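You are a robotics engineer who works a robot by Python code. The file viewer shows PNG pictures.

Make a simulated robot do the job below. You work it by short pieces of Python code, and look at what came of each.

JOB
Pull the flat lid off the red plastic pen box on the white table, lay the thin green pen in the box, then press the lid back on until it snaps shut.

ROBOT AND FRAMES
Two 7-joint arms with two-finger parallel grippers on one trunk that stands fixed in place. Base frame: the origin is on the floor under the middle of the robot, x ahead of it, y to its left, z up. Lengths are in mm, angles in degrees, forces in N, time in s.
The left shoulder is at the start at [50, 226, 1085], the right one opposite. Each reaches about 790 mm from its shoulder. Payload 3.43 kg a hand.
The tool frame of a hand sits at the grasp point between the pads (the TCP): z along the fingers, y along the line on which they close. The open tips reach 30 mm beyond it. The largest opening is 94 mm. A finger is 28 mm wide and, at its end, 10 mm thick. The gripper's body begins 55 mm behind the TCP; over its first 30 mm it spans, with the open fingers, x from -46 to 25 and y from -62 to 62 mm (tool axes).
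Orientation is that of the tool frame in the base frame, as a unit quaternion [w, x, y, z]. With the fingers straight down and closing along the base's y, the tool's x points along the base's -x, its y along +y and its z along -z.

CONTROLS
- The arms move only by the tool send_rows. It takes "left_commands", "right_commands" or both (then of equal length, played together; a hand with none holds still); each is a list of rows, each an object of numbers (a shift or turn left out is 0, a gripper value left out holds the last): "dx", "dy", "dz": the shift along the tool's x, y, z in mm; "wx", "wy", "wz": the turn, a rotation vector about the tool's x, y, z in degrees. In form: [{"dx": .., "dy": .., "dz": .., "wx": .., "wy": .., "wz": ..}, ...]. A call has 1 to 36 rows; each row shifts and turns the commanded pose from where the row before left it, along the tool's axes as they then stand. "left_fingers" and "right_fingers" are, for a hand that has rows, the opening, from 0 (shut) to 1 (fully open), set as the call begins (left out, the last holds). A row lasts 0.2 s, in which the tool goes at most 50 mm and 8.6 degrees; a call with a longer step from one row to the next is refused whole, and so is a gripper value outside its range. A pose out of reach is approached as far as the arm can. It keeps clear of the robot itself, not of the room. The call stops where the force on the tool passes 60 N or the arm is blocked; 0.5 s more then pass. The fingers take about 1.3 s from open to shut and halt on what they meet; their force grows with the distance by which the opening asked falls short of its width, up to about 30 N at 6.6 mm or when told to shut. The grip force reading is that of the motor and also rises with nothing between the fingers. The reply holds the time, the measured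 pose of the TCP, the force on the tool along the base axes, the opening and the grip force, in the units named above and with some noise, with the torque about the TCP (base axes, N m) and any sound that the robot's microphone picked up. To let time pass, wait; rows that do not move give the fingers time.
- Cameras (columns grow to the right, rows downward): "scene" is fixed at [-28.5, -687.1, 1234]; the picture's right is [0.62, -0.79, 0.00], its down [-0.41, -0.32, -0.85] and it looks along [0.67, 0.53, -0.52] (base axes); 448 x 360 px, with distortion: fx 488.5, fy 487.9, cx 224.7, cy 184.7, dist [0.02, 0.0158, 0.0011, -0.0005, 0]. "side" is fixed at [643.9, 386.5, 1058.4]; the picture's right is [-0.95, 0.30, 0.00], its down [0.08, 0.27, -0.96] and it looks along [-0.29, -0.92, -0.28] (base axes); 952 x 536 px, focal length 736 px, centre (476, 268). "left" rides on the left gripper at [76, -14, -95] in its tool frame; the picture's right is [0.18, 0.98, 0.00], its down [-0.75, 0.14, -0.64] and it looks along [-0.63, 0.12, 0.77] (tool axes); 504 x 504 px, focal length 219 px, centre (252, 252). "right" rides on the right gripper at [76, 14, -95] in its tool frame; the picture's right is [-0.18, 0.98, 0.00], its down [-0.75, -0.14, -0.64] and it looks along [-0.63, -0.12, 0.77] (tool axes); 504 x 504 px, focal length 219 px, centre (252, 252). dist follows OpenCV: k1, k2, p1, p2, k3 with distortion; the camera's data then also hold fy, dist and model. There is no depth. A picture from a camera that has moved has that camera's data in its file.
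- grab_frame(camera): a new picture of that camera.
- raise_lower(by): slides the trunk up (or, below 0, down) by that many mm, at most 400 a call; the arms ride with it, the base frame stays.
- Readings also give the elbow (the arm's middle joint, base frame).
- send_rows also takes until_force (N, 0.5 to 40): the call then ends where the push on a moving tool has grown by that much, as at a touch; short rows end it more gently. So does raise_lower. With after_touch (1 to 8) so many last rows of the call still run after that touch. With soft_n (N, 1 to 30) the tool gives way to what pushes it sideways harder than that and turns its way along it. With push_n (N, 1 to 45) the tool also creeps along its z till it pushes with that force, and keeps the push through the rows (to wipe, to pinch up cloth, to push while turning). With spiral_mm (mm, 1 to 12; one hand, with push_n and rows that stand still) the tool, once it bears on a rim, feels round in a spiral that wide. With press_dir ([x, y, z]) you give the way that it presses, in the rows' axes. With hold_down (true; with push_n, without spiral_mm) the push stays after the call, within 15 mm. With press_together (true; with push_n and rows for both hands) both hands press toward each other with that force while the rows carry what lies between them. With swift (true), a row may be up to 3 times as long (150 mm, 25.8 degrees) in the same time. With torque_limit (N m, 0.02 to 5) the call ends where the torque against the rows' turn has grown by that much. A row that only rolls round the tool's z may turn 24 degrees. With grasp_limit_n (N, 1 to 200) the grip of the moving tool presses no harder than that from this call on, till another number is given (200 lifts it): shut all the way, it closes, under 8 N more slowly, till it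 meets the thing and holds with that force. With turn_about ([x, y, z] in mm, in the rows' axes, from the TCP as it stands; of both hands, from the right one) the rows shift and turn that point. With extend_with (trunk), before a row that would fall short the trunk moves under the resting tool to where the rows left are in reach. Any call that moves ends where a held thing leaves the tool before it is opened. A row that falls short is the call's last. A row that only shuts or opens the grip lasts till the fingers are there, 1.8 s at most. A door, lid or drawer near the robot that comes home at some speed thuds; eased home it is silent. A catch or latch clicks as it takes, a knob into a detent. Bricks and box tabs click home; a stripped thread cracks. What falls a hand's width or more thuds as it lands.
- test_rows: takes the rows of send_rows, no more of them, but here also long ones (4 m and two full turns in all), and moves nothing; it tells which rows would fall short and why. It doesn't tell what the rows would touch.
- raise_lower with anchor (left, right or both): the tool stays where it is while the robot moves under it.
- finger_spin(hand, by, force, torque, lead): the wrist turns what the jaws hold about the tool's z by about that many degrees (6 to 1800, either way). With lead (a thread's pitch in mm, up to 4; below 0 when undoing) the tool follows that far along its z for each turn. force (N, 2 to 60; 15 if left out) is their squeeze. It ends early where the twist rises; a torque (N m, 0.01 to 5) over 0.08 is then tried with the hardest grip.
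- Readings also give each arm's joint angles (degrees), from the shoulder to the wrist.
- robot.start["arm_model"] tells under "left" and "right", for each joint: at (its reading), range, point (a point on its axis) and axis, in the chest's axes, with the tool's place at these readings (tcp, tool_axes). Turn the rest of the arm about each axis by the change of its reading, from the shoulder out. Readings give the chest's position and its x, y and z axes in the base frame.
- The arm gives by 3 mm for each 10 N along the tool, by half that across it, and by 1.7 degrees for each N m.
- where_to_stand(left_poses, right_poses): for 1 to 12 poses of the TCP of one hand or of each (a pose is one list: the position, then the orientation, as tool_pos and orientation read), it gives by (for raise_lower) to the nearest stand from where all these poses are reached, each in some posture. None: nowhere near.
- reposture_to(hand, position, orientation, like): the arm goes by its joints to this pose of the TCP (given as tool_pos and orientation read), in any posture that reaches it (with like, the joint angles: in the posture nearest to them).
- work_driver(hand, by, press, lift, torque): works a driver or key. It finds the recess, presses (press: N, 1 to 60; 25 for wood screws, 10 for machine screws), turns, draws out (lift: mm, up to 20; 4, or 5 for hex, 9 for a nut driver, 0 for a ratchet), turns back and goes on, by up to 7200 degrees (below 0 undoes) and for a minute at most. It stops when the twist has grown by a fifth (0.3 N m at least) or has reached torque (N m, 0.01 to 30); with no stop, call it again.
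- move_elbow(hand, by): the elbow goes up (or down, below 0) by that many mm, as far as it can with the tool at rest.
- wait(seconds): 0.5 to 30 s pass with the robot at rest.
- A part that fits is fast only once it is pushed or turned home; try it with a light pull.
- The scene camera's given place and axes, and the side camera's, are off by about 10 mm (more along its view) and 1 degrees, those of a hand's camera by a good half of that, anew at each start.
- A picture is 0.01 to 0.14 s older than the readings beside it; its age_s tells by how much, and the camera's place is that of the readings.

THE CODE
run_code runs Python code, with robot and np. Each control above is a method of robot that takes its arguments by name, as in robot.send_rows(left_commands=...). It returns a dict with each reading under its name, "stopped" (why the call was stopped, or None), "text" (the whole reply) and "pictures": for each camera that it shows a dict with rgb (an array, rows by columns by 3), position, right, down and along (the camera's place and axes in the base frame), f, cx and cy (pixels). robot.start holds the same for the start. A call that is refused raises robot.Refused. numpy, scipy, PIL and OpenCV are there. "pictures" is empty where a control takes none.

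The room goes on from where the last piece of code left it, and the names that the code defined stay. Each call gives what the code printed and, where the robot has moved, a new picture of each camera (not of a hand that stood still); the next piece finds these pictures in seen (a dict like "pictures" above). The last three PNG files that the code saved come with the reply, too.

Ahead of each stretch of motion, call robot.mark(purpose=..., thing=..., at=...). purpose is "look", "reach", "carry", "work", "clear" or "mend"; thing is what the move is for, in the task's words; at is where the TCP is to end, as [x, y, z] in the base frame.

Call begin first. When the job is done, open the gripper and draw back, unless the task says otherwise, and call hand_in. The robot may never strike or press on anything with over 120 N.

Request:
begin()

```text
The code runs in /workdir/runs/start0.
time: 0.0
left_tool_pos: [404.7, -67.5, 1047.6]
left_orientation: [0.001, 0.0, 1.0, 0.0]
left_ft_force: [-0.3, 0.1, 0.6]
left_ft_torque: [0.01, 0.01, -0.02]
left_finger_gap: 93.8
left_finger_force: 0.1
left_joint angles: [103.6, 0.9, -77.7, 79.8, -78.4, 104.4, -98.2]
left_elbow: [344.4, 210.7, 1161.2]
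right_tool_pos: [325.7, -350.0, 1043.0]
right_orientation: [0.001, 0.001, 1.0, 0.0]
right_ft_force: [-0.1, -0.4, -0.3]
right_ft_torque: [-0.03, -0.01, 0.0]
right_finger_gap: 93.9
right_finger_force: 0.1
right_joint angles: [-3.7, 112.1, 21.8, 119.2, -62.2, 93.7, -144.8]
right_elbow: [75.8, -504.2, 1206.4]
trunk travel left (down, up): [-113.0, 154.0]
chest position: [0.4, 0.4, 1084.7]
chest axes: [[1.0, 0.0, 0.0], [0.0, 1.0, 0.0], [0.0, 0.0, 1.0]]
at 0 s; pictures: scene, right, left, side
```

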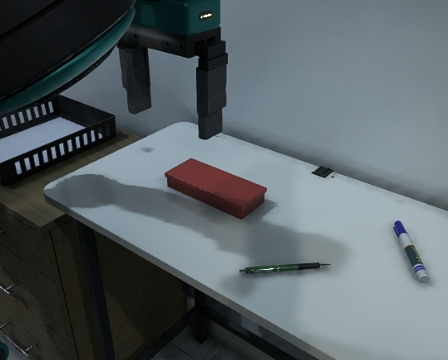

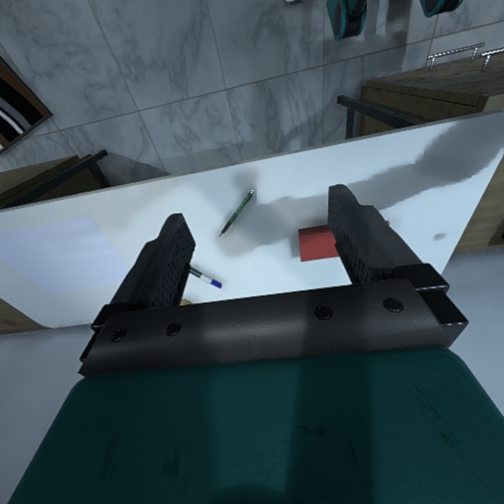

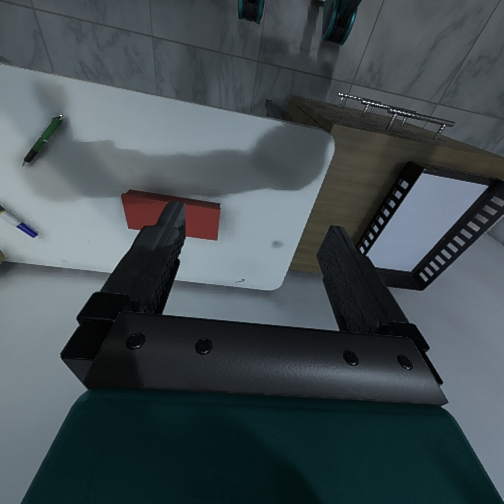

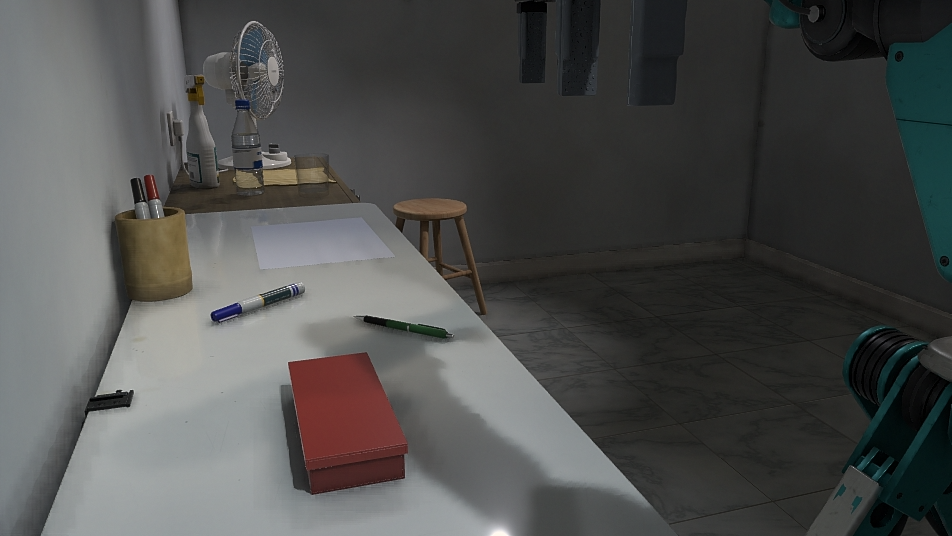

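```python
from PIL import Image
import json
st=robot.start
print([k for k in st])
P0=st['pictures']
for c,p in P0.items():
    print(c,{k:(v if k!='rgb' else v.shape) for k,v in p.items()})
print(st['arm_model'])
def crop(p,box,s,name):
    im=Image.fromarray(p['rgb']).crop(box)
    im=im.resize((im.width*s,im.height*s),Image.BICUBIC); im.save(name)
crop(P0['side'],(270,300,470,510),5,'a.png')
crop(P0['scene'],(150,140,350,290),6,'b.png')
crop(P0['left'],(0,100,250,260),5,'c.png')
```

```text
['stopped', 'text', 'time', 'left_tool_pos', 'left_orientation', 'left_ft_force', 'left_ft_torque', 'left_finger_gap', 'left_finger_force', 'left_joint angles', 'left_elbow', 'right_tool_pos', 'right_orientation', 'right_ft_force', 'right_ft_torque', 'right_finger_gap', 'right_finger_force', 'right_joint angles', 'right_elbow', 'trunk travel left (down, up)', 'chest position', 'chest axes', 'pictures', 'arm_model']
scene {'position': array([ -28.5, -687.1, 1234. ]), 'right': array([ 0.6186, -0.7857,  0.    ]), 'down': array([-0.4081, -0.3213, -0.8545]), 'along': array([ 0.6714,  0.5286, -0.5194]), 'f': 488.5, 'cx': 224.7, 'cy': 184.7, 'fy': 487.9, 'dist': array([ 0.02  ,  0.0158,  0.0011, -0.0005,  0.    ]), 'model': 'radial', 'age_s': 0.1, 'rgb': (360, 448, 3)}
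right {'position': array([ 250. , -335.9, 1138.7]), 'right': array([1.846e-01, 9.828e-01, 7.000e-04]), 'down': array([ 0.7527, -0.1418,  0.6429]), 'along': array([ 0.632 , -0.1181, -0.766 ]), 'f': 219.1, 'cx': 252.0, 'cy': 252.0, 'age_s': 0.121, 'rgb': (504, 504, 3)}
left {'position': array([ 326.8,  -80. , 1143.3]), 'right': array([-1.838e-01,  9.830e-01, -1.000e-04]), 'down': array([0.7535, 0.141 , 0.642 ]), 'along': array([ 0.6312,  0.1179, -0.7666]), 'f': 219.1, 'cx': 252.0, 'cy': 252.0, 'age_s': 0.099, 'rgb': (504, 504, 3)}
side {'position': array([ 643.9,  386.5, 1058.4]), 'right': array([-0.9541,  0.2996,  0.    ]), 'down': array([ 0.0849,  0.2704, -0.959 ]), 'along': array([-0.2873, -0.915 , -0.2834]), 'f': 736.3, 'cx': 476.0, 'cy': 268.0, 'age_s': 0.129, 'rgb': (536, 952, 3)}
{'left': {'at': [103.64, 0.91, -77.7, 79.78, -78.4, 104.43, -98.17], 'range': [[-66.0, 170.0], [-23.0, 147.0], [-147.0, 147.0], [2.0, 144.0], [-164.0, 164.0], [-115.0, 115.0], [-172.0, 172.0]], 'point': [[50.0, 161.2, 0.0], [50.0, 225.6, 0.0], [138.6, 227.1, 21.5], [344.5, 210.9, 75.8], [376.7, 124.5, 103.2], [404.2, -67.2, 153.0], [404.2, -67.2, 98.0]], 'axis': [[0.0, -1.0, 0.0], [-0.2358, 0.0, 0.9718], [-0.9717, -0.0158, -0.2358], [0.2337, -0.2131, -0.9487], [-0.1377, 0.9586, -0.2492], [0.9898, 0.1421, -0.0001], [0.0001, 0.0001, 1.0]], 'slides': [False, False, False, False, False, False, False], 'tcp': [404.2, -67.2, -37.0], 'tool_axes': [[-1.0, 0.0, 0.0001], [0.0, 1.0, -0.0001], [-0.0001, -0.0001, -1.0]]}, 'right': {'at': [-3.66, 112.05, 21.83, 119.24, -62.17, 93.74, -144.79], 'range': [[-66.0, 170.0], [-23.0, 147.0], [-147.0, 147.0], [2.0, 144.0], [-164.0, 164.0], [-115.0, 115.0], [-172.0, 172.0]], 'point': [[50.0, -161.2, 0.0], [50.0, -225.6, 0.0], [52.2, -310.1, 34.1], [76.2, -504.4,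 119.5], [162.7, -465.2, 135.0], [325.8, -350.3, 148.1], [325.8, -350.3, 93.1]], 'axis': [[0.0, -1.0, 0.0], [-0.998, 0.0, 0.0638], [0.024, -0.9268, 0.3747], [-0.3162, 0.3485, 0.8824], [0.8159, 0.5745, 0.0654], [-0.5758, 0.8176, -0.0001], [0.0002, 0.0001, -1.0]], 'slides': [False, False, False, False, False, False, False], 'tcp': [325.8, -350.3, -41.9], 'tool_axes': [[-1.0, 0.0011, -0.0002], [0.0011, 1.0, 0.0001], [0.0002, 0.0001, -1.0]]}}
at 0 s; pictures: a.png, b.png, c.png
```

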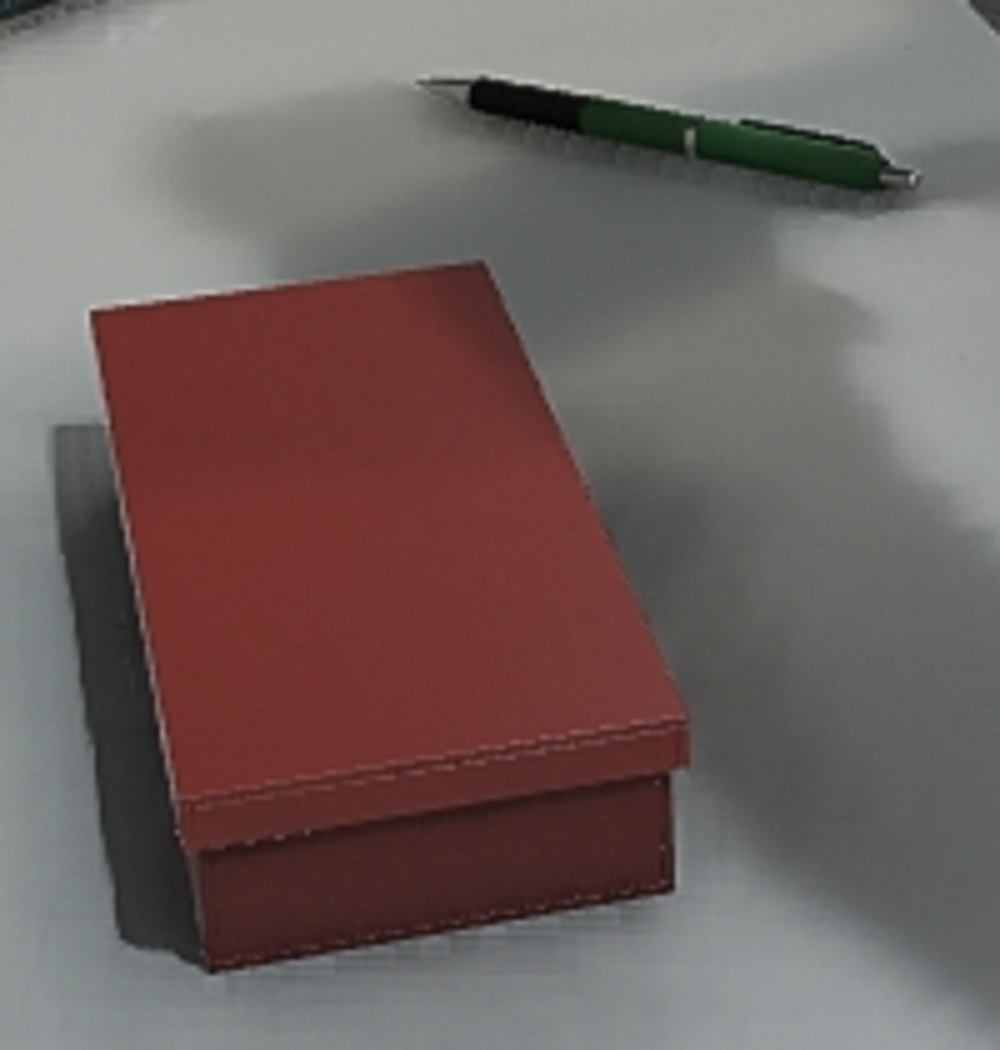

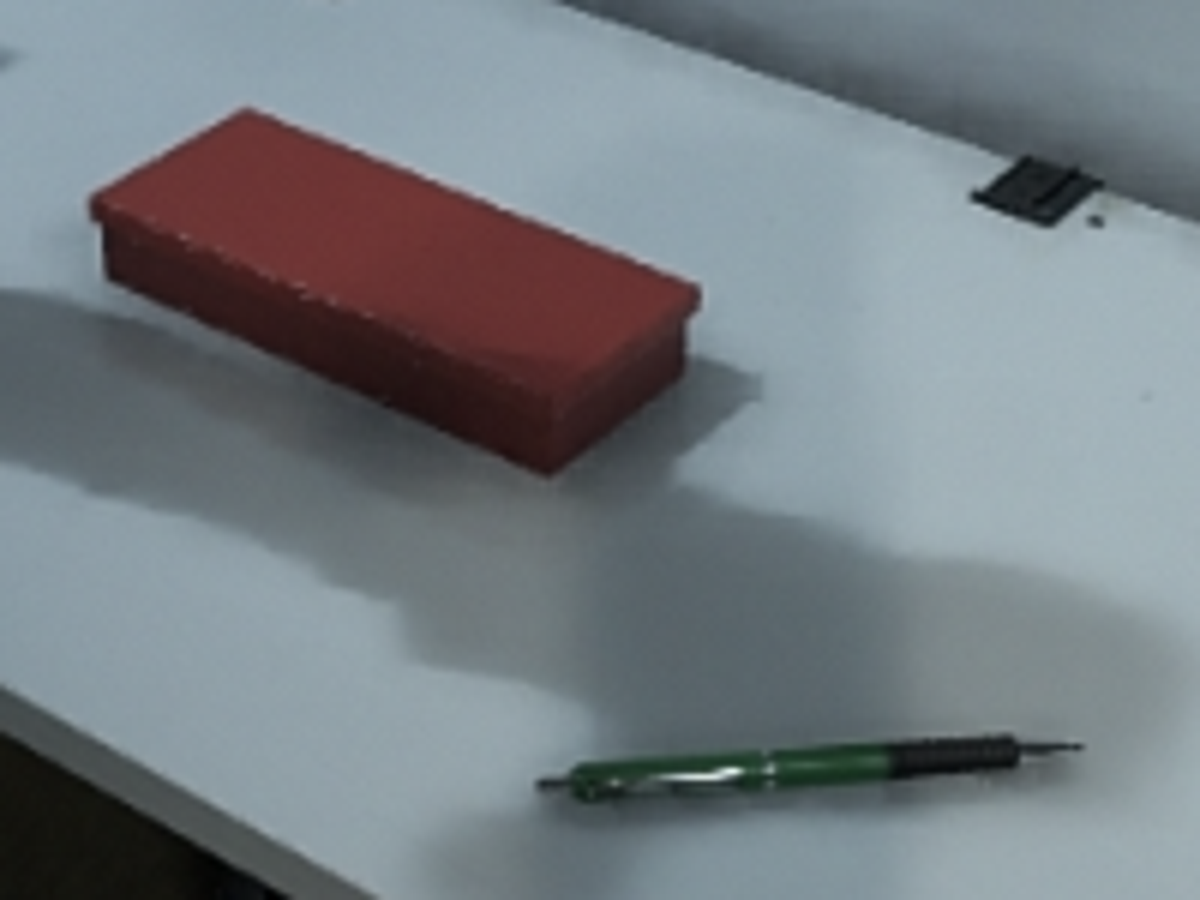

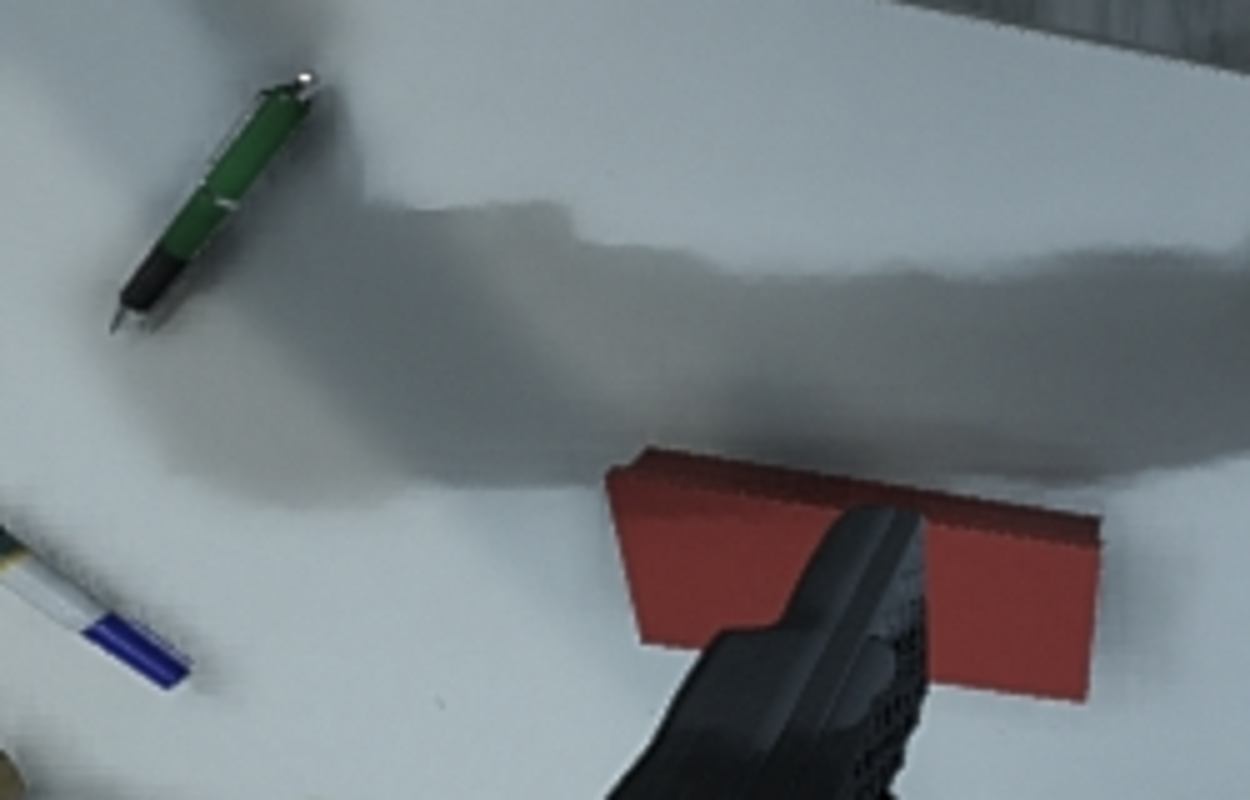

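```python
import cv2
from scipy.spatial.transform import Rotation as R
from scipy.optimize import least_squares
def ray(p,u,v):
    if 'dist' in p:
        K=np.array([[p['f'],0,p['cx']],[0,p.get('fy',p['f']),p['cy']],[0,0,1]])
        x,y=cv2.undistortPoints(np.array([[[u,v]]],float),K,np.array(p['dist']))[0,0]
    else:
        x=(u-p['cx'])/p['f'];y=(v-p['cy'])/p['f']
    d=x*np.array(p['right'])+y*np.array(p['down'])+np.array(p['along'])
    return np.array(p['position'],float),d/np.linalg.norm(d)
def proj(p,X):
    X=np.atleast_2d(X)-p['position']
    z=X@p['along'];x=X@p['right']/z;y=X@p['down']/z
    if 'dist' in p:
        k1,k2,p1,p2,k3=p['dist'];r2=x*x+y*y;k=1+k1*r2+k2*r2*r2
        x,y=x*k+2*p1*x*y+p2*(r2+2*x*x),y*k+p1*(r2+2*y*y)+2*p2*x*y
    return np.c_[x*p['f']+p['cx'],y*p.get('fy',p['f'])+p['cy']]
def tri(obs):
    A=np.zeros((3,3));b=np.zeros(3);rs=[]
    for p,u,v in obs:
        o,d=ray(p,u,v);M=np.eye(3)-np.outer(d,d);A+=M;b+=M@o;rs.append((o,M))
    X=np.linalg.solve(A,b)
    return X.round(1),[round(float(np.linalg.norm(M@(X-o))),1) for o,M in rs]
def onz(p,u,v,z):
    o,d=ray(p,u,v);return o+d*(z-o[2])/d[2]
S=lambda u,v:(P0['side'],270+u/5-.5,300+v/5-.5)
C=lambda u,v:(P0['scene'],150+u/6-.5,140+v/6-.5)
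L=lambda u,v:(P0['left'],u/5-.5,100+v/5-.5)
print('+x-y',tri([S(91,312),C(700,287),L(641,641)]))
print('-x-y',tri([S(485,260),C(553,393),L(606,478)]))
print('-x+y',tri([S(688,715),C(90,198),L(1101,548)]))
print('+x+y',tri([S(178,799),C(246,107),L(1086,702)]))
print('b -x+y',tri([S(674,890),C(108,280),L(1102,517)]))
print('tip',tri([S(415,82),C(1085,746),L(111,332)]))
print('end',tri([S(921,179),C(537,786),L(310,72)]))
print('ring',tri([S(690,141),C(768,768),L(220,195)]))
crop(P0['right'],(180,170,400,300),6,'a.png')
```

```text
+x-y (array([ 616.6, -280.9,  771.7]), [5.8, 5.7, 1.3])
-x-y (array([ 542.2, -280.7,  772.9]), [5.3, 6.3, 1.1])
-x+y (array([ 539.6, -101.3,  772.2]), [5.8, 6.2, 1.5])
+x+y (array([ 615.1, -100.1,  772.2]), [6.0, 5.8, 2.7])
b -x+y (array([ 542.5, -103.8,  741.3]), [5.3, 6.3, 1.7])
tip (array([ 531.4, -458.6,  745.2]), [5.9, 7.4, 1.7])
end (array([ 431.5, -359.6,  746.2]), [5.7, 7.7, 2.4])
ring (array([ 475. , -400.8,  745.2]), [6.2, 8.5, 2.4])
at 0 s; pictures: a.png
```

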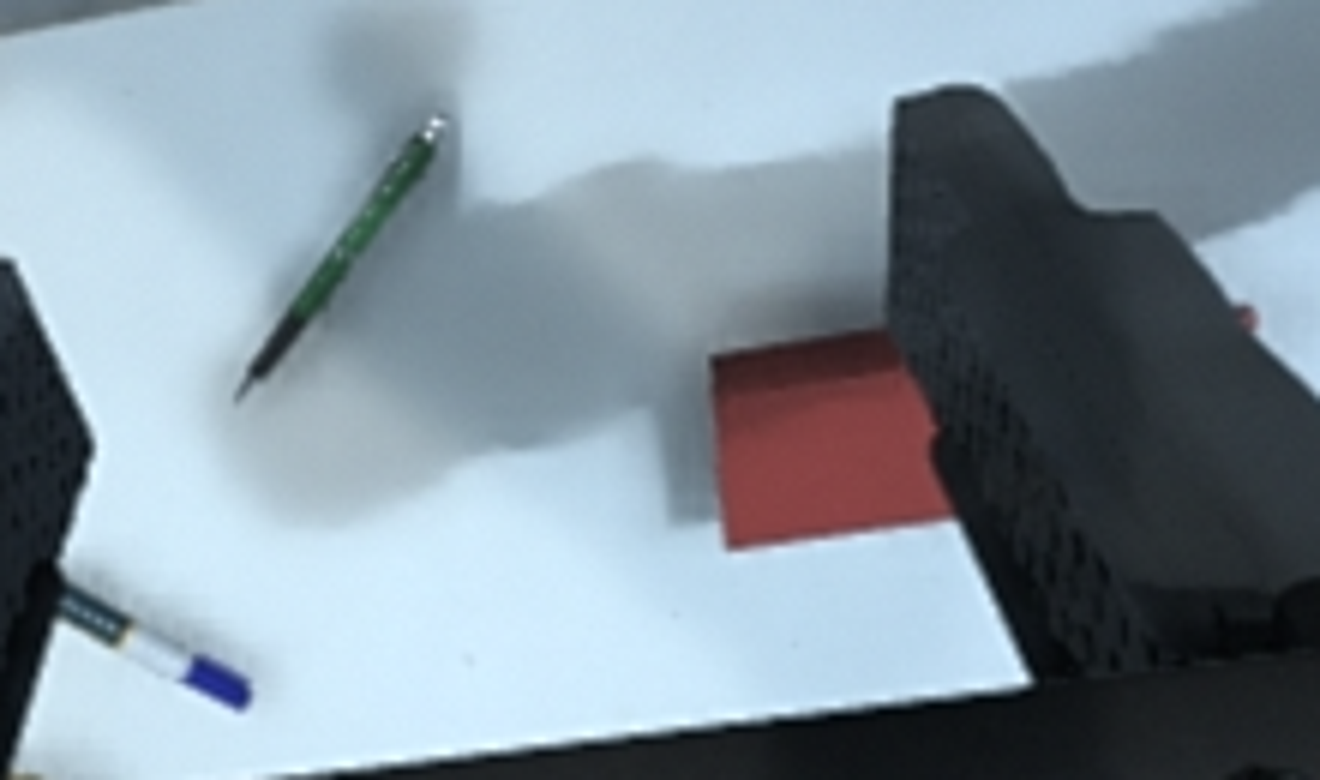

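```python
def avg(cam,n=6):
    ps=[robot.grab_frame(camera=cam)['pictures'][cam] for _ in range(n)]
    p=dict(ps[-1]);p['rgb']=np.mean([q['rgb'].astype(float) for q in ps],0).round().astype(np.uint8);return p
def cropg(p,box,s,name,g=0.55):
    a=(255*(p['rgb']/255.)**g).astype(np.uint8)
    im=Image.fromarray(a).crop(box)
    im=im.resize((im.width*s,im.height*s),Image.BICUBIC); im.save(name)
A0={c:avg(c) for c in ['side','scene','left','right']}
cropg(A0['side'],(500,0,720,120),6,'a.png')
cropg(A0['scene'],(100,0,250,150),7,'b.png')
cropg(A0['left'],(50,180,460,420),3,'c.png')
r=robot.grab_frame(camera='side');print(r['text'])
```

```text
taken
at 0 s; pictures: a.png, b.png, c.png
```

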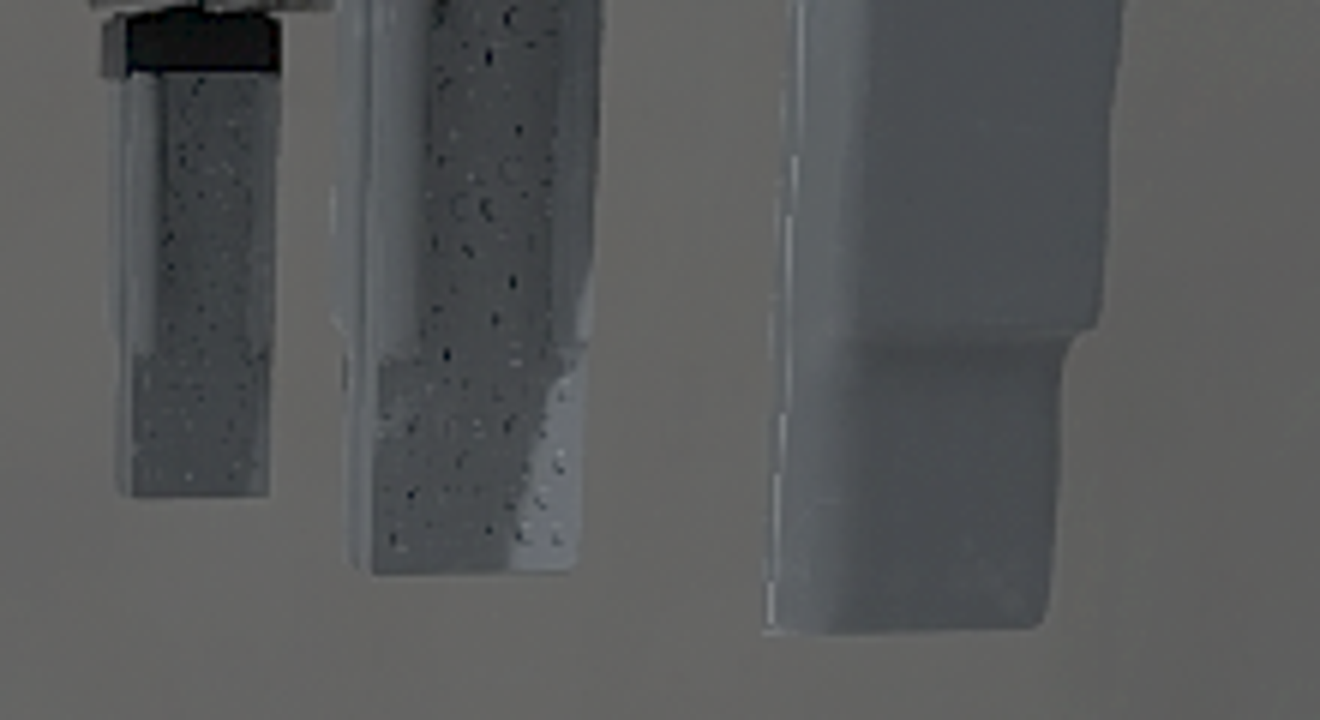

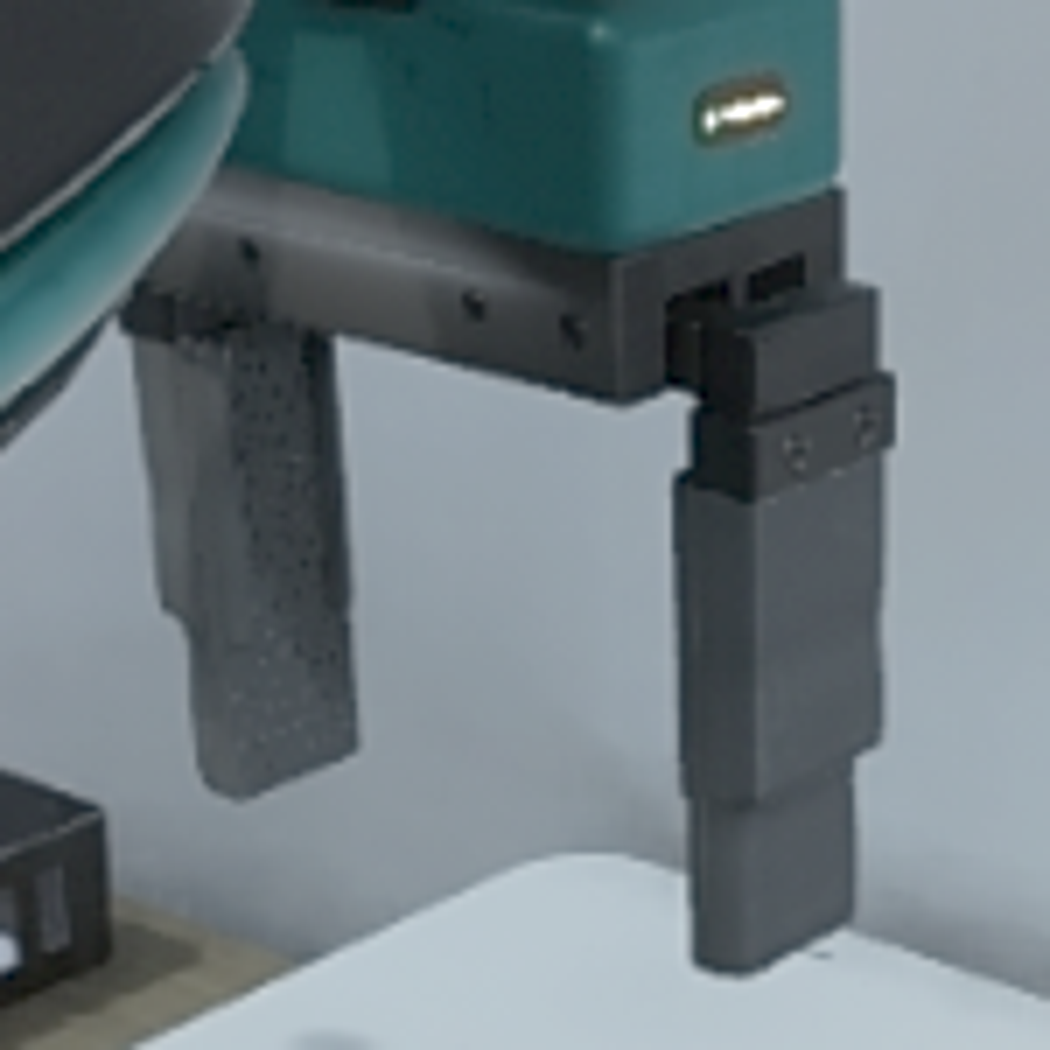

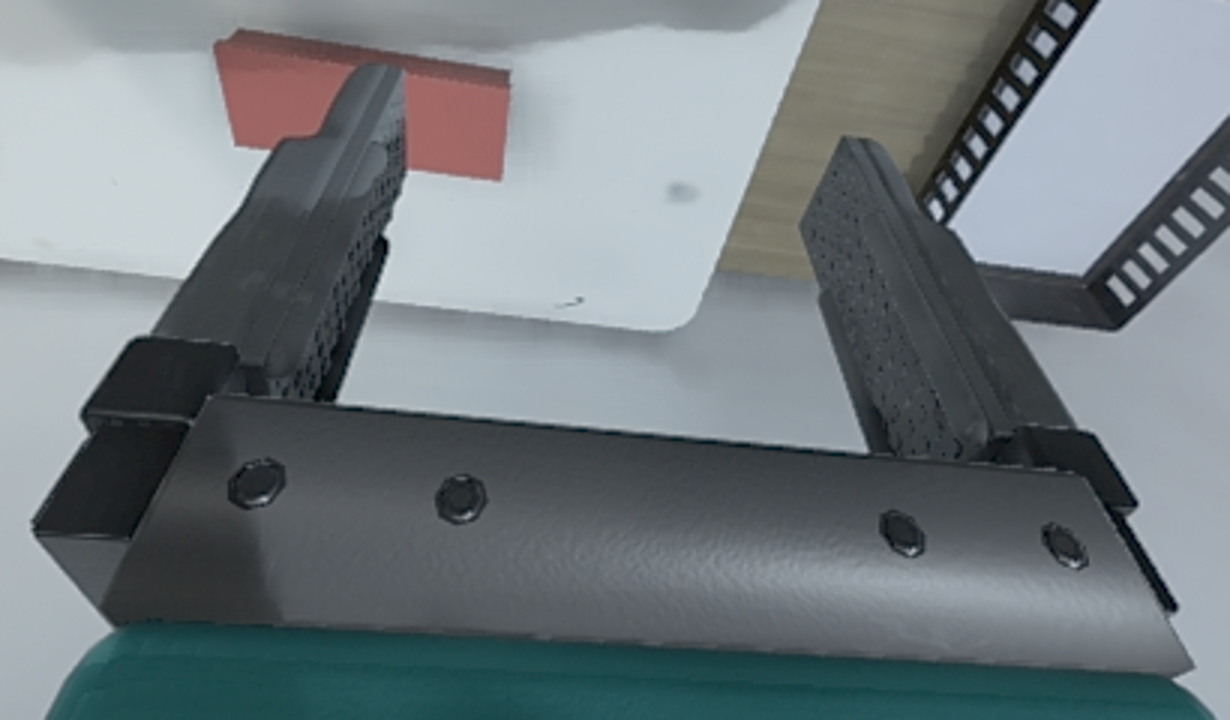

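```python
def Rq(q): return R.from_quat([q[1],q[2],q[3],q[0]]).as_matrix()
def qR(M):
    q=R.from_matrix(M).as_quat();return [q[3],q[0],q[1],q[2]]
def pose(r,h): return np.array(r[h+'_tool_pos'],float),Rq(r[h+'_orientation'])
def adj(p,d):
    M=np.c_[p['right'],p['down'],p['along']]
    q=dict(p);q['position']=np.array(p['position'])+M@d[:3]
    M2=M@R.from_rotvec(np.radians(d[3:6])).as_matrix()
    q['right'],q['down'],q['along']=M2.T
    return q
for h in ['left','right']:
    t,M=pose(st,h)
    pts=[t+M@np.array([a,b,30]) for a in (14,-14) for b in (46.9,-46.9)]
    print(h,proj(P0[h],pts).round(1))
    print(M.T@(P0[h]['position']-t))
cropg(A0['left'],(160,190,360,280),7,'a.png')
cropg(A0['right'],(160,175,360,265),7,'b.png')
cropg(A0['side'],(290,430,420,500),10,'c.png',0.7)
```

```text
left [[323.1 215.2]
 [176.8 190.3]
 [308.3 247.9]
 [178.1 228.3]]
[ 77.70844439 -12.5        -95.85560844]
right [[324.6 187.2]
 [177.2 212.4]
 [323.5 225.8]
 [192.5 245.6]]
[ 75.53649753  13.9487635  -95.8512365 ]
at 0 s; pictures: a.png, b.png, c.png
```

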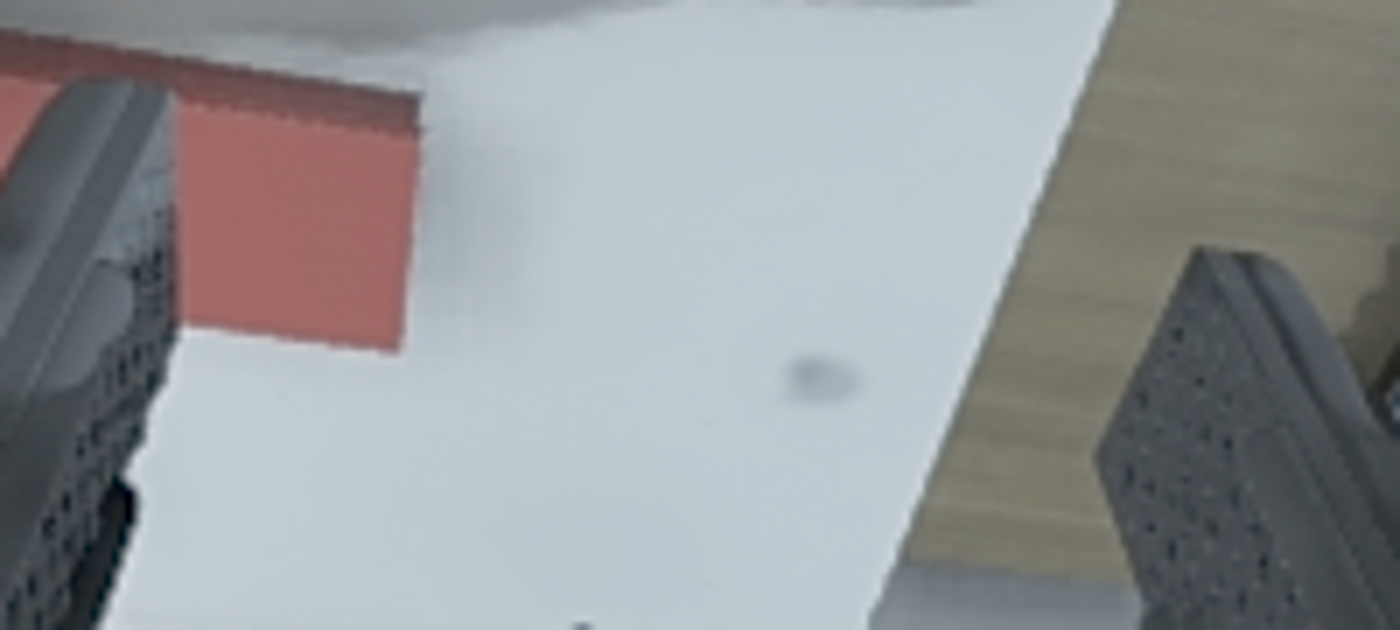

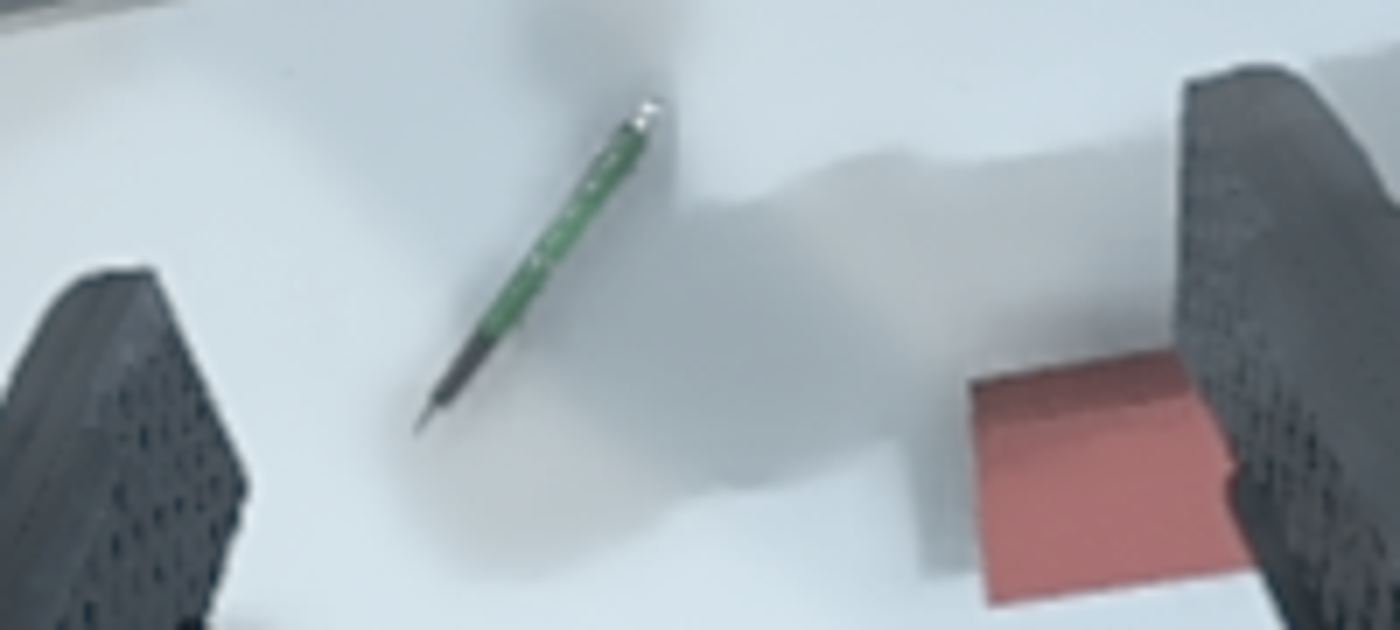

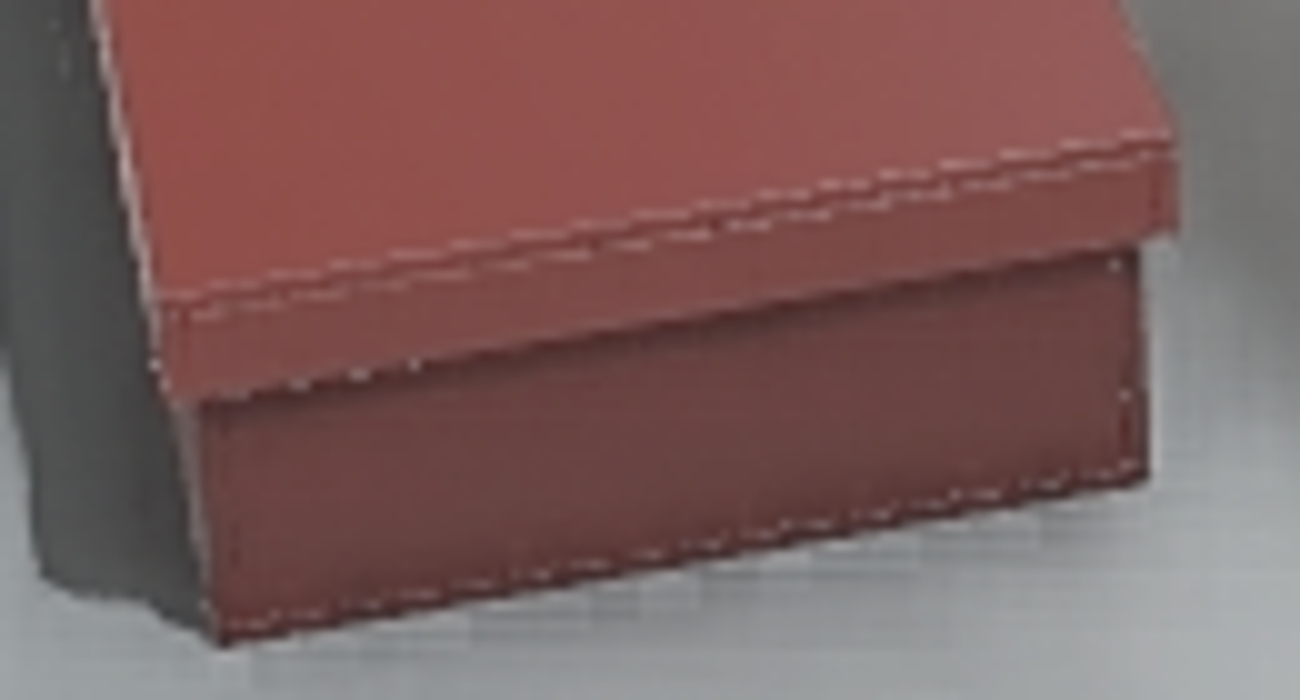

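```python
def px(x0,y0,s): return lambda u,v:np.array([x0+u/s-.5,y0+v/s-.5])
s5=px(270,300,5);c6=px(150,140,6);l5=px(0,100,5);r7=px(160,175,7);l7=px(160,190,7);s10=px(290,430,10);sf=px(500,0,6);cf=px(100,0,7);r6=px(180,170,6)
tL,ML=pose(st,'left');tR,MR=pose(st,'right')
cams=['scene','side','left','right']
# box params: cx,cy,yaw,ztable,Wlid,Llid,H,skirt,over
def bp(b,sx,sy,lev):
    cx,cy,yaw,z0,W,Ln,H,sk,ov=b
    w,l,z={'t':(W/2,Ln/2,H),'s':(W/2,Ln/2,H-sk),'b':(W/2-ov,Ln/2-ov,0)}[lev]
    c,s=np.cos(np.radians(yaw)),np.sin(np.radians(yaw))
    return np.array([cx+c*sx*w-s*sy*l,cy+s*sx*w+c*sy*l,z0+z])
OB=[]
def ob(cam,p,kind,key,uv,sig=0.4): OB.append((cam,p,kind,key,uv,sig))
for key,uv in [((1,-1,'t'),s5(91,312)),((-1,-1,'t'),s5(485,260)),((-1,1,'t'),s10(1178,130)),((1,1,'t'),s10(155,300)),((1,1,'s'),s10(170,408)),((-1,1,'s'),s10(1180,236)),((1,1,'b'),s10(219,647)),((-1,1,'b'),s10(1149,483))]: ob('side',P0['side'],'box',key,uv,.3)
for key,uv in [((-1,1,'t'),c6(89,198)),((1,1,'t'),c6(246,106)),((1,-1,'t'),c6(701,287)),((-1,1,'b'),c6(107,280)),((-1,-1,'b'),c6(549,478)),((1,-1,'b'),c6(685,373))]: ob('scene',P0['scene'],'box',key,uv)
for key,uv in [((-1,-1,'t'),l5(605,479)),((1,-1,'t'),l5(641,642)),((1,1,'t'),l7(400,353)),((-1,-1,'b'),l5(649,447)),((-1,1,'b'),l7(422,93))]: ob('left',P0['left'],'box',key,uv)
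for key,uv in [((-1,-1,'b'),r7(968,381)),((1,-1,'t'),r7(988,607))]: ob('right',P0['right'],'box',key,uv)
for cam,uvs in [('side',[s5(415,82),s5(921,179),s5(690,141)]),('scene',[c6(1085,746),c6(537,786),c6(768,768)]),('left',[l5(111,332),l5(310,72),l5(220,195)]),('right',[r7(414,434),r7(657,99),r7(545,258)])]:
    for i,uv in enumerate(uvs): ob(cam,P0[cam],'pt',i,uv,.5)
F=lambda t,M,a,b,g=46.9:t+M@np.array([a*14,b*g,30])
for X,uv in [(F(tL,ML,-1,-1),sf(372,575)),(F(tL,ML,1,-1),sf(579,573)),(F(tL,ML,-1,1),sf(762,636)),(F(tR,MR,-1,-1),sf(131,497)),(F(tR,MR,1,-1),sf(269,497))]: ob('side',P0['side'],'fix',X,uv,1.)
for X,uv in [(F(tR,MR,-1,1),cf(358,750)),(F(tR,MR,1,1),cf(243,803)),(F(tR,MR,1,-1),cf(693,962))]: ob('scene',P0['scene'],'fix',X,uv,1.)
for X,uv in [(F(tL,ML,1,1),l7(1196,246)),(F(tL,ML,-1,1),l7(1094,460)),(F(tL,ML,1,-1),l7(172,86)),(F(tL,ML,-1,-1),l7(182,330))]: ob('left',P0['left'],'fix',X,uv,.8)
for X,uv in [(F(tR,MR,1,1),r7(1184,80)),(F(tR,MR,-1,1),r7(1174,345)),(F(tR,MR,1,-1),r7(150,266)),(F(tR,MR,-1,-1),r7(250,486))]: ob('right',P0['right'],'fix',X,uv,.8)
def BA(OB,x0=None,show=True):
    def res(x):
        out=[]
        for cam,p,kind,key,uv,sig in OB:
            i=cams.index(cam);q=adj(p,x[6*i:6*i+6])
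            X=bp(x[24:33],*key) if kind=='box' else x[33+3*key:36+3*key] if kind=='pt' else key
            out+=list((proj(q,X)[0]-uv)/sig)
        out+=list(x[:24]/np.array([7,7,12,.8,.8,.8]*2+[4,4,6,.5,.5,.5]*2))
        return np.array(out)
    if x0 is None: x0=np.r_[np.zeros(24),578,-191,0,740,75,180,32,9,2.5,531,-458,745,431,-359,745,475,-400,745]
    s=least_squares(res,x0);sd=np.sqrt(np.diag(np.linalg.inv(s.jac.T@s.jac)))
    if show:
        np.set_printoptions(suppress=True,precision=2,linewidth=150)
        print(s.x[:24].reshape(4,6));print('box',s.x[24:33],'\nsd',sd[24:33]);print(s.x[33:].reshape(-1,3));print(s.fun[:-24].round(1))
    return s.x
X0=BA(OB)
CD={c:X0[6*i:6*i+6] for i,c in enumerate(cams)}
z0=X0[27]
sc=adj(P0['scene'],CD['scene']);sd_=adj(P0['side'],CD['side']);lf=adj(P0['left'],CD['left'])
for n,p,u,v in [('tab front',sc,48,200),('tab front',sc,310,358),('left edge',sc,110,153),('back',sc,260,146),('back',sc,440,208),('clip',sc,322,172),('marker',sc,398,224),('marker',sc,424,280),('cup',sd_,160,290),('L corner',lf,333,135),('L corner',lf,280,291)]:
    print(n,onz(p,u,v,z0))
```

```text
[[ 6.3   2.12  4.01 -0.28  0.35 -0.03]
 [ 0.84  3.02 11.68 -0.38  0.3   0.36]
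 [-4.14 -6.84 -0.5  -0.31 -0.32  0.59]
 [-2.57 -0.88 -0.32 -0.66  0.05  0.28]]
box [ 577.15 -200.21   -0.07  733.92   75.29  181.27   31.27    8.98    2.52] 
sd [1.6  1.14 0.15 2.16 0.58 1.08 0.34 0.25 0.15]
[[ 527.31 -467.59  738.31]
 [ 428.79 -367.59  738.65]
 [ 471.8  -409.68  737.9 ]]
[-0.6 -0.6 -0.2  0.9 -0.7  0.5  1.3 -0.3 -0.8 -0.1 -0.1  0.2  0.5  0.2  0.1 -0.5  0.1 -0.6  0.5  0.7 -0.2 -0.5 -0.3  0.  -0.4  0.1 -0.4  0.1 -0.8
 -2.   0.4  1.   0.2  1.3 -0.4 -0.4  0.2  0.4  0.2 -1.1 -0.2  1.   0.2 -0.  -0.4  0.3  0.9 -0.4 -0.2  0.1 -0.4  0.1  1.4 -0.1  0.3  0.  -0.7 -0.
  0.9 -0.  -0.7  0.7  0.6 -0.   0.3 -0.  -0.4  0.3  0.8 -0.3 -0.3 -0.2 -0.3  0.   0.5 -0.4  1.2 -0.2 -0.5 -0.1 -0.5  0.4 -0.1 -1.2 -0.8  0.2  0.7
 -0.6  0.   1.5 -0.3 -0.3 -0.4  0.6 -0.2 -1.2  0.8  0.9]
tab front [372.01  26.09 733.92]
tab front [ 359.33 -527.85  733.92]
left edge [564.96  79.65 733.92]
back [ 793.91 -156.08  733.92]
back [ 792.08 -548.86  733.92]
clip [ 776.18 -320.29  733.92]
marker [ 697.74 -508.18  733.92]
marker [ 585.55 -590.35  733.92]
cup [ 760.35 -664.03  733.92]
L corner [384.65  64.19 733.92]
L corner [790.13  78.97 733.92]
at 0 s; pictures: none, as the robot has not moved
```

```python
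from scipy.spatial.transform import Slerp
from scipy.interpolate import PchipInterpolator
def ori(head,tiltx=0):
    # fingers down, tool x heading 'head', then turned about base x by tiltx (+: fingers point to +y)
    h=np.radians(head);x=np.array([np.cos(h),np.sin(h),0]);z=np.array([0,0,-1.])
    return R.from_euler('x',tiltx,degrees=True).as_matrix()@np.c_[x,np.cross(z,x),z]
def rows_from(ps,Ms):
    out=[]
    for i in range(1,len(ps)):
        d=Ms[i-1].T@(ps[i]-ps[i-1]);w=np.degrees(R.from_matrix(Ms[i-1].T@Ms[i]).as_rotvec())
        out.append(dict(zip(['dx','dy','dz','wx','wy','wz'],map(float,np.r_[d,w]))))
    return out
def path(p0,M0,ctrl,M1,n=None,vmax=38,wmax=7.8,rot=(0,1),ease=0.6,ret=False):
    # Bezier through control points, eased
    from math import comb
    Pts=np.array([p0]+list(ctrl),float);k=len(Pts)-1
    tt=np.linspace(0,1,400)
    B=sum(comb(k,i)*((1-tt)**(k-i)*tt**i)[:,None]*Pts[i] for i in range(k+1))
    sl=np.r_[0,np.cumsum(np.linalg.norm(np.diff(B,axis=0),axis=1))];sl=sl/sl[-1] if sl[-1]>1e-9 else tt
    sp=Slerp([0,1],R.from_matrix([M0,M1]))
    for m in ([n] if n else range(1,80)):
        u=np.linspace(0,1,m+1);s=(1-ease)*u+ease*(0.5-0.5*np.cos(np.pi*u))
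        ps=np.c_[[np.interp(s,sl,B[:,j]) for j in range(3)]].T
        Ms=sp(np.clip((s-rot[0])/(rot[1]-rot[0]),0,1)).as_matrix()
        rows=rows_from(ps,Ms)
        if n or (max(np.linalg.norm([r['dx'],r['dy'],r['dz']]) for r in rows)<=vmax and max(np.linalg.norm([r['wx'],r['wy'],r['wz']]) for r in rows)<=wmax): break
    return (rows,ps,Ms) if ret else rows
MRl=ori(90,20);MLb=ori(-90,-60)
print(MRl,MLb)
tipR=np.array([577,-152,z0+22.3+4.3]);gR=tipR-30*MRl[:,2]
tipL=np.array([577,-117,z0+2+12.1]);gL=tipL-30*MLb[:,2]
print(gR,gL)
print(robot.where_to_stand(left_poses=[list(gL)+qR(MLb),list(gL-50*MLb[:,2])+qR(MLb)],right_poses=[list(gR)+qR(MRl),[478,-417,z0+31]+qR(ori(135)),[577,-200,z0+34]+qR(ori(90)),[465,-215,z0+31]+qR(ori(90))])['text'])
print(robot.test_rows(left_commands=path(tL,ML,[gL-100*MLb[:,2],gL],MLb))['text'])
print(robot.test_rows(right_commands=path(tR,MR,[gR+[0,0,100],gR],MRl))['text'])
print('tray',tri([(sc,116,113),(lf,358,270)]),tri([(sc,57,95),(lf,425,288)]),tri([(sc,116,137),(lf,352,262)]))
for u,v in [(410,162),(358,270)]: print(onz(lf,u,v,760))
```

```text
[[ 0.    1.    0.  ]
 [ 0.94 -0.    0.34]
 [ 0.34 -0.   -0.94]] [[ 0.   -1.    0.  ]
 [-0.5  -0.   -0.87]
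 [ 0.87  0.   -0.5 ]]
[ 577.   -162.26  788.71] [577.   -91.02 763.02]
by: -100.0
every row is in reach
right hand would fall short: row 11, 12, 13, 14, 15, 16 (row 11: joint 1, 2 at its end (1 is at the shoulder); short by 14.0 mm and 3.0 degrees; another posture of the arm reaches the last pose; with extend_with the robot looks for a place from which the rows are in reach)
tray (array([713.8, 265.9, 717.2]), [24.3, 24.3]) (array([734.3, 512.7, 709.4]), [3.0, 3.0]) (array([753.8, 312.3, 623.1]), [13.8, 13.8])
[397.05 199.32 760.  ]
[650.86 236.12 760.  ]
at 0 s; pictures: scene, side
```

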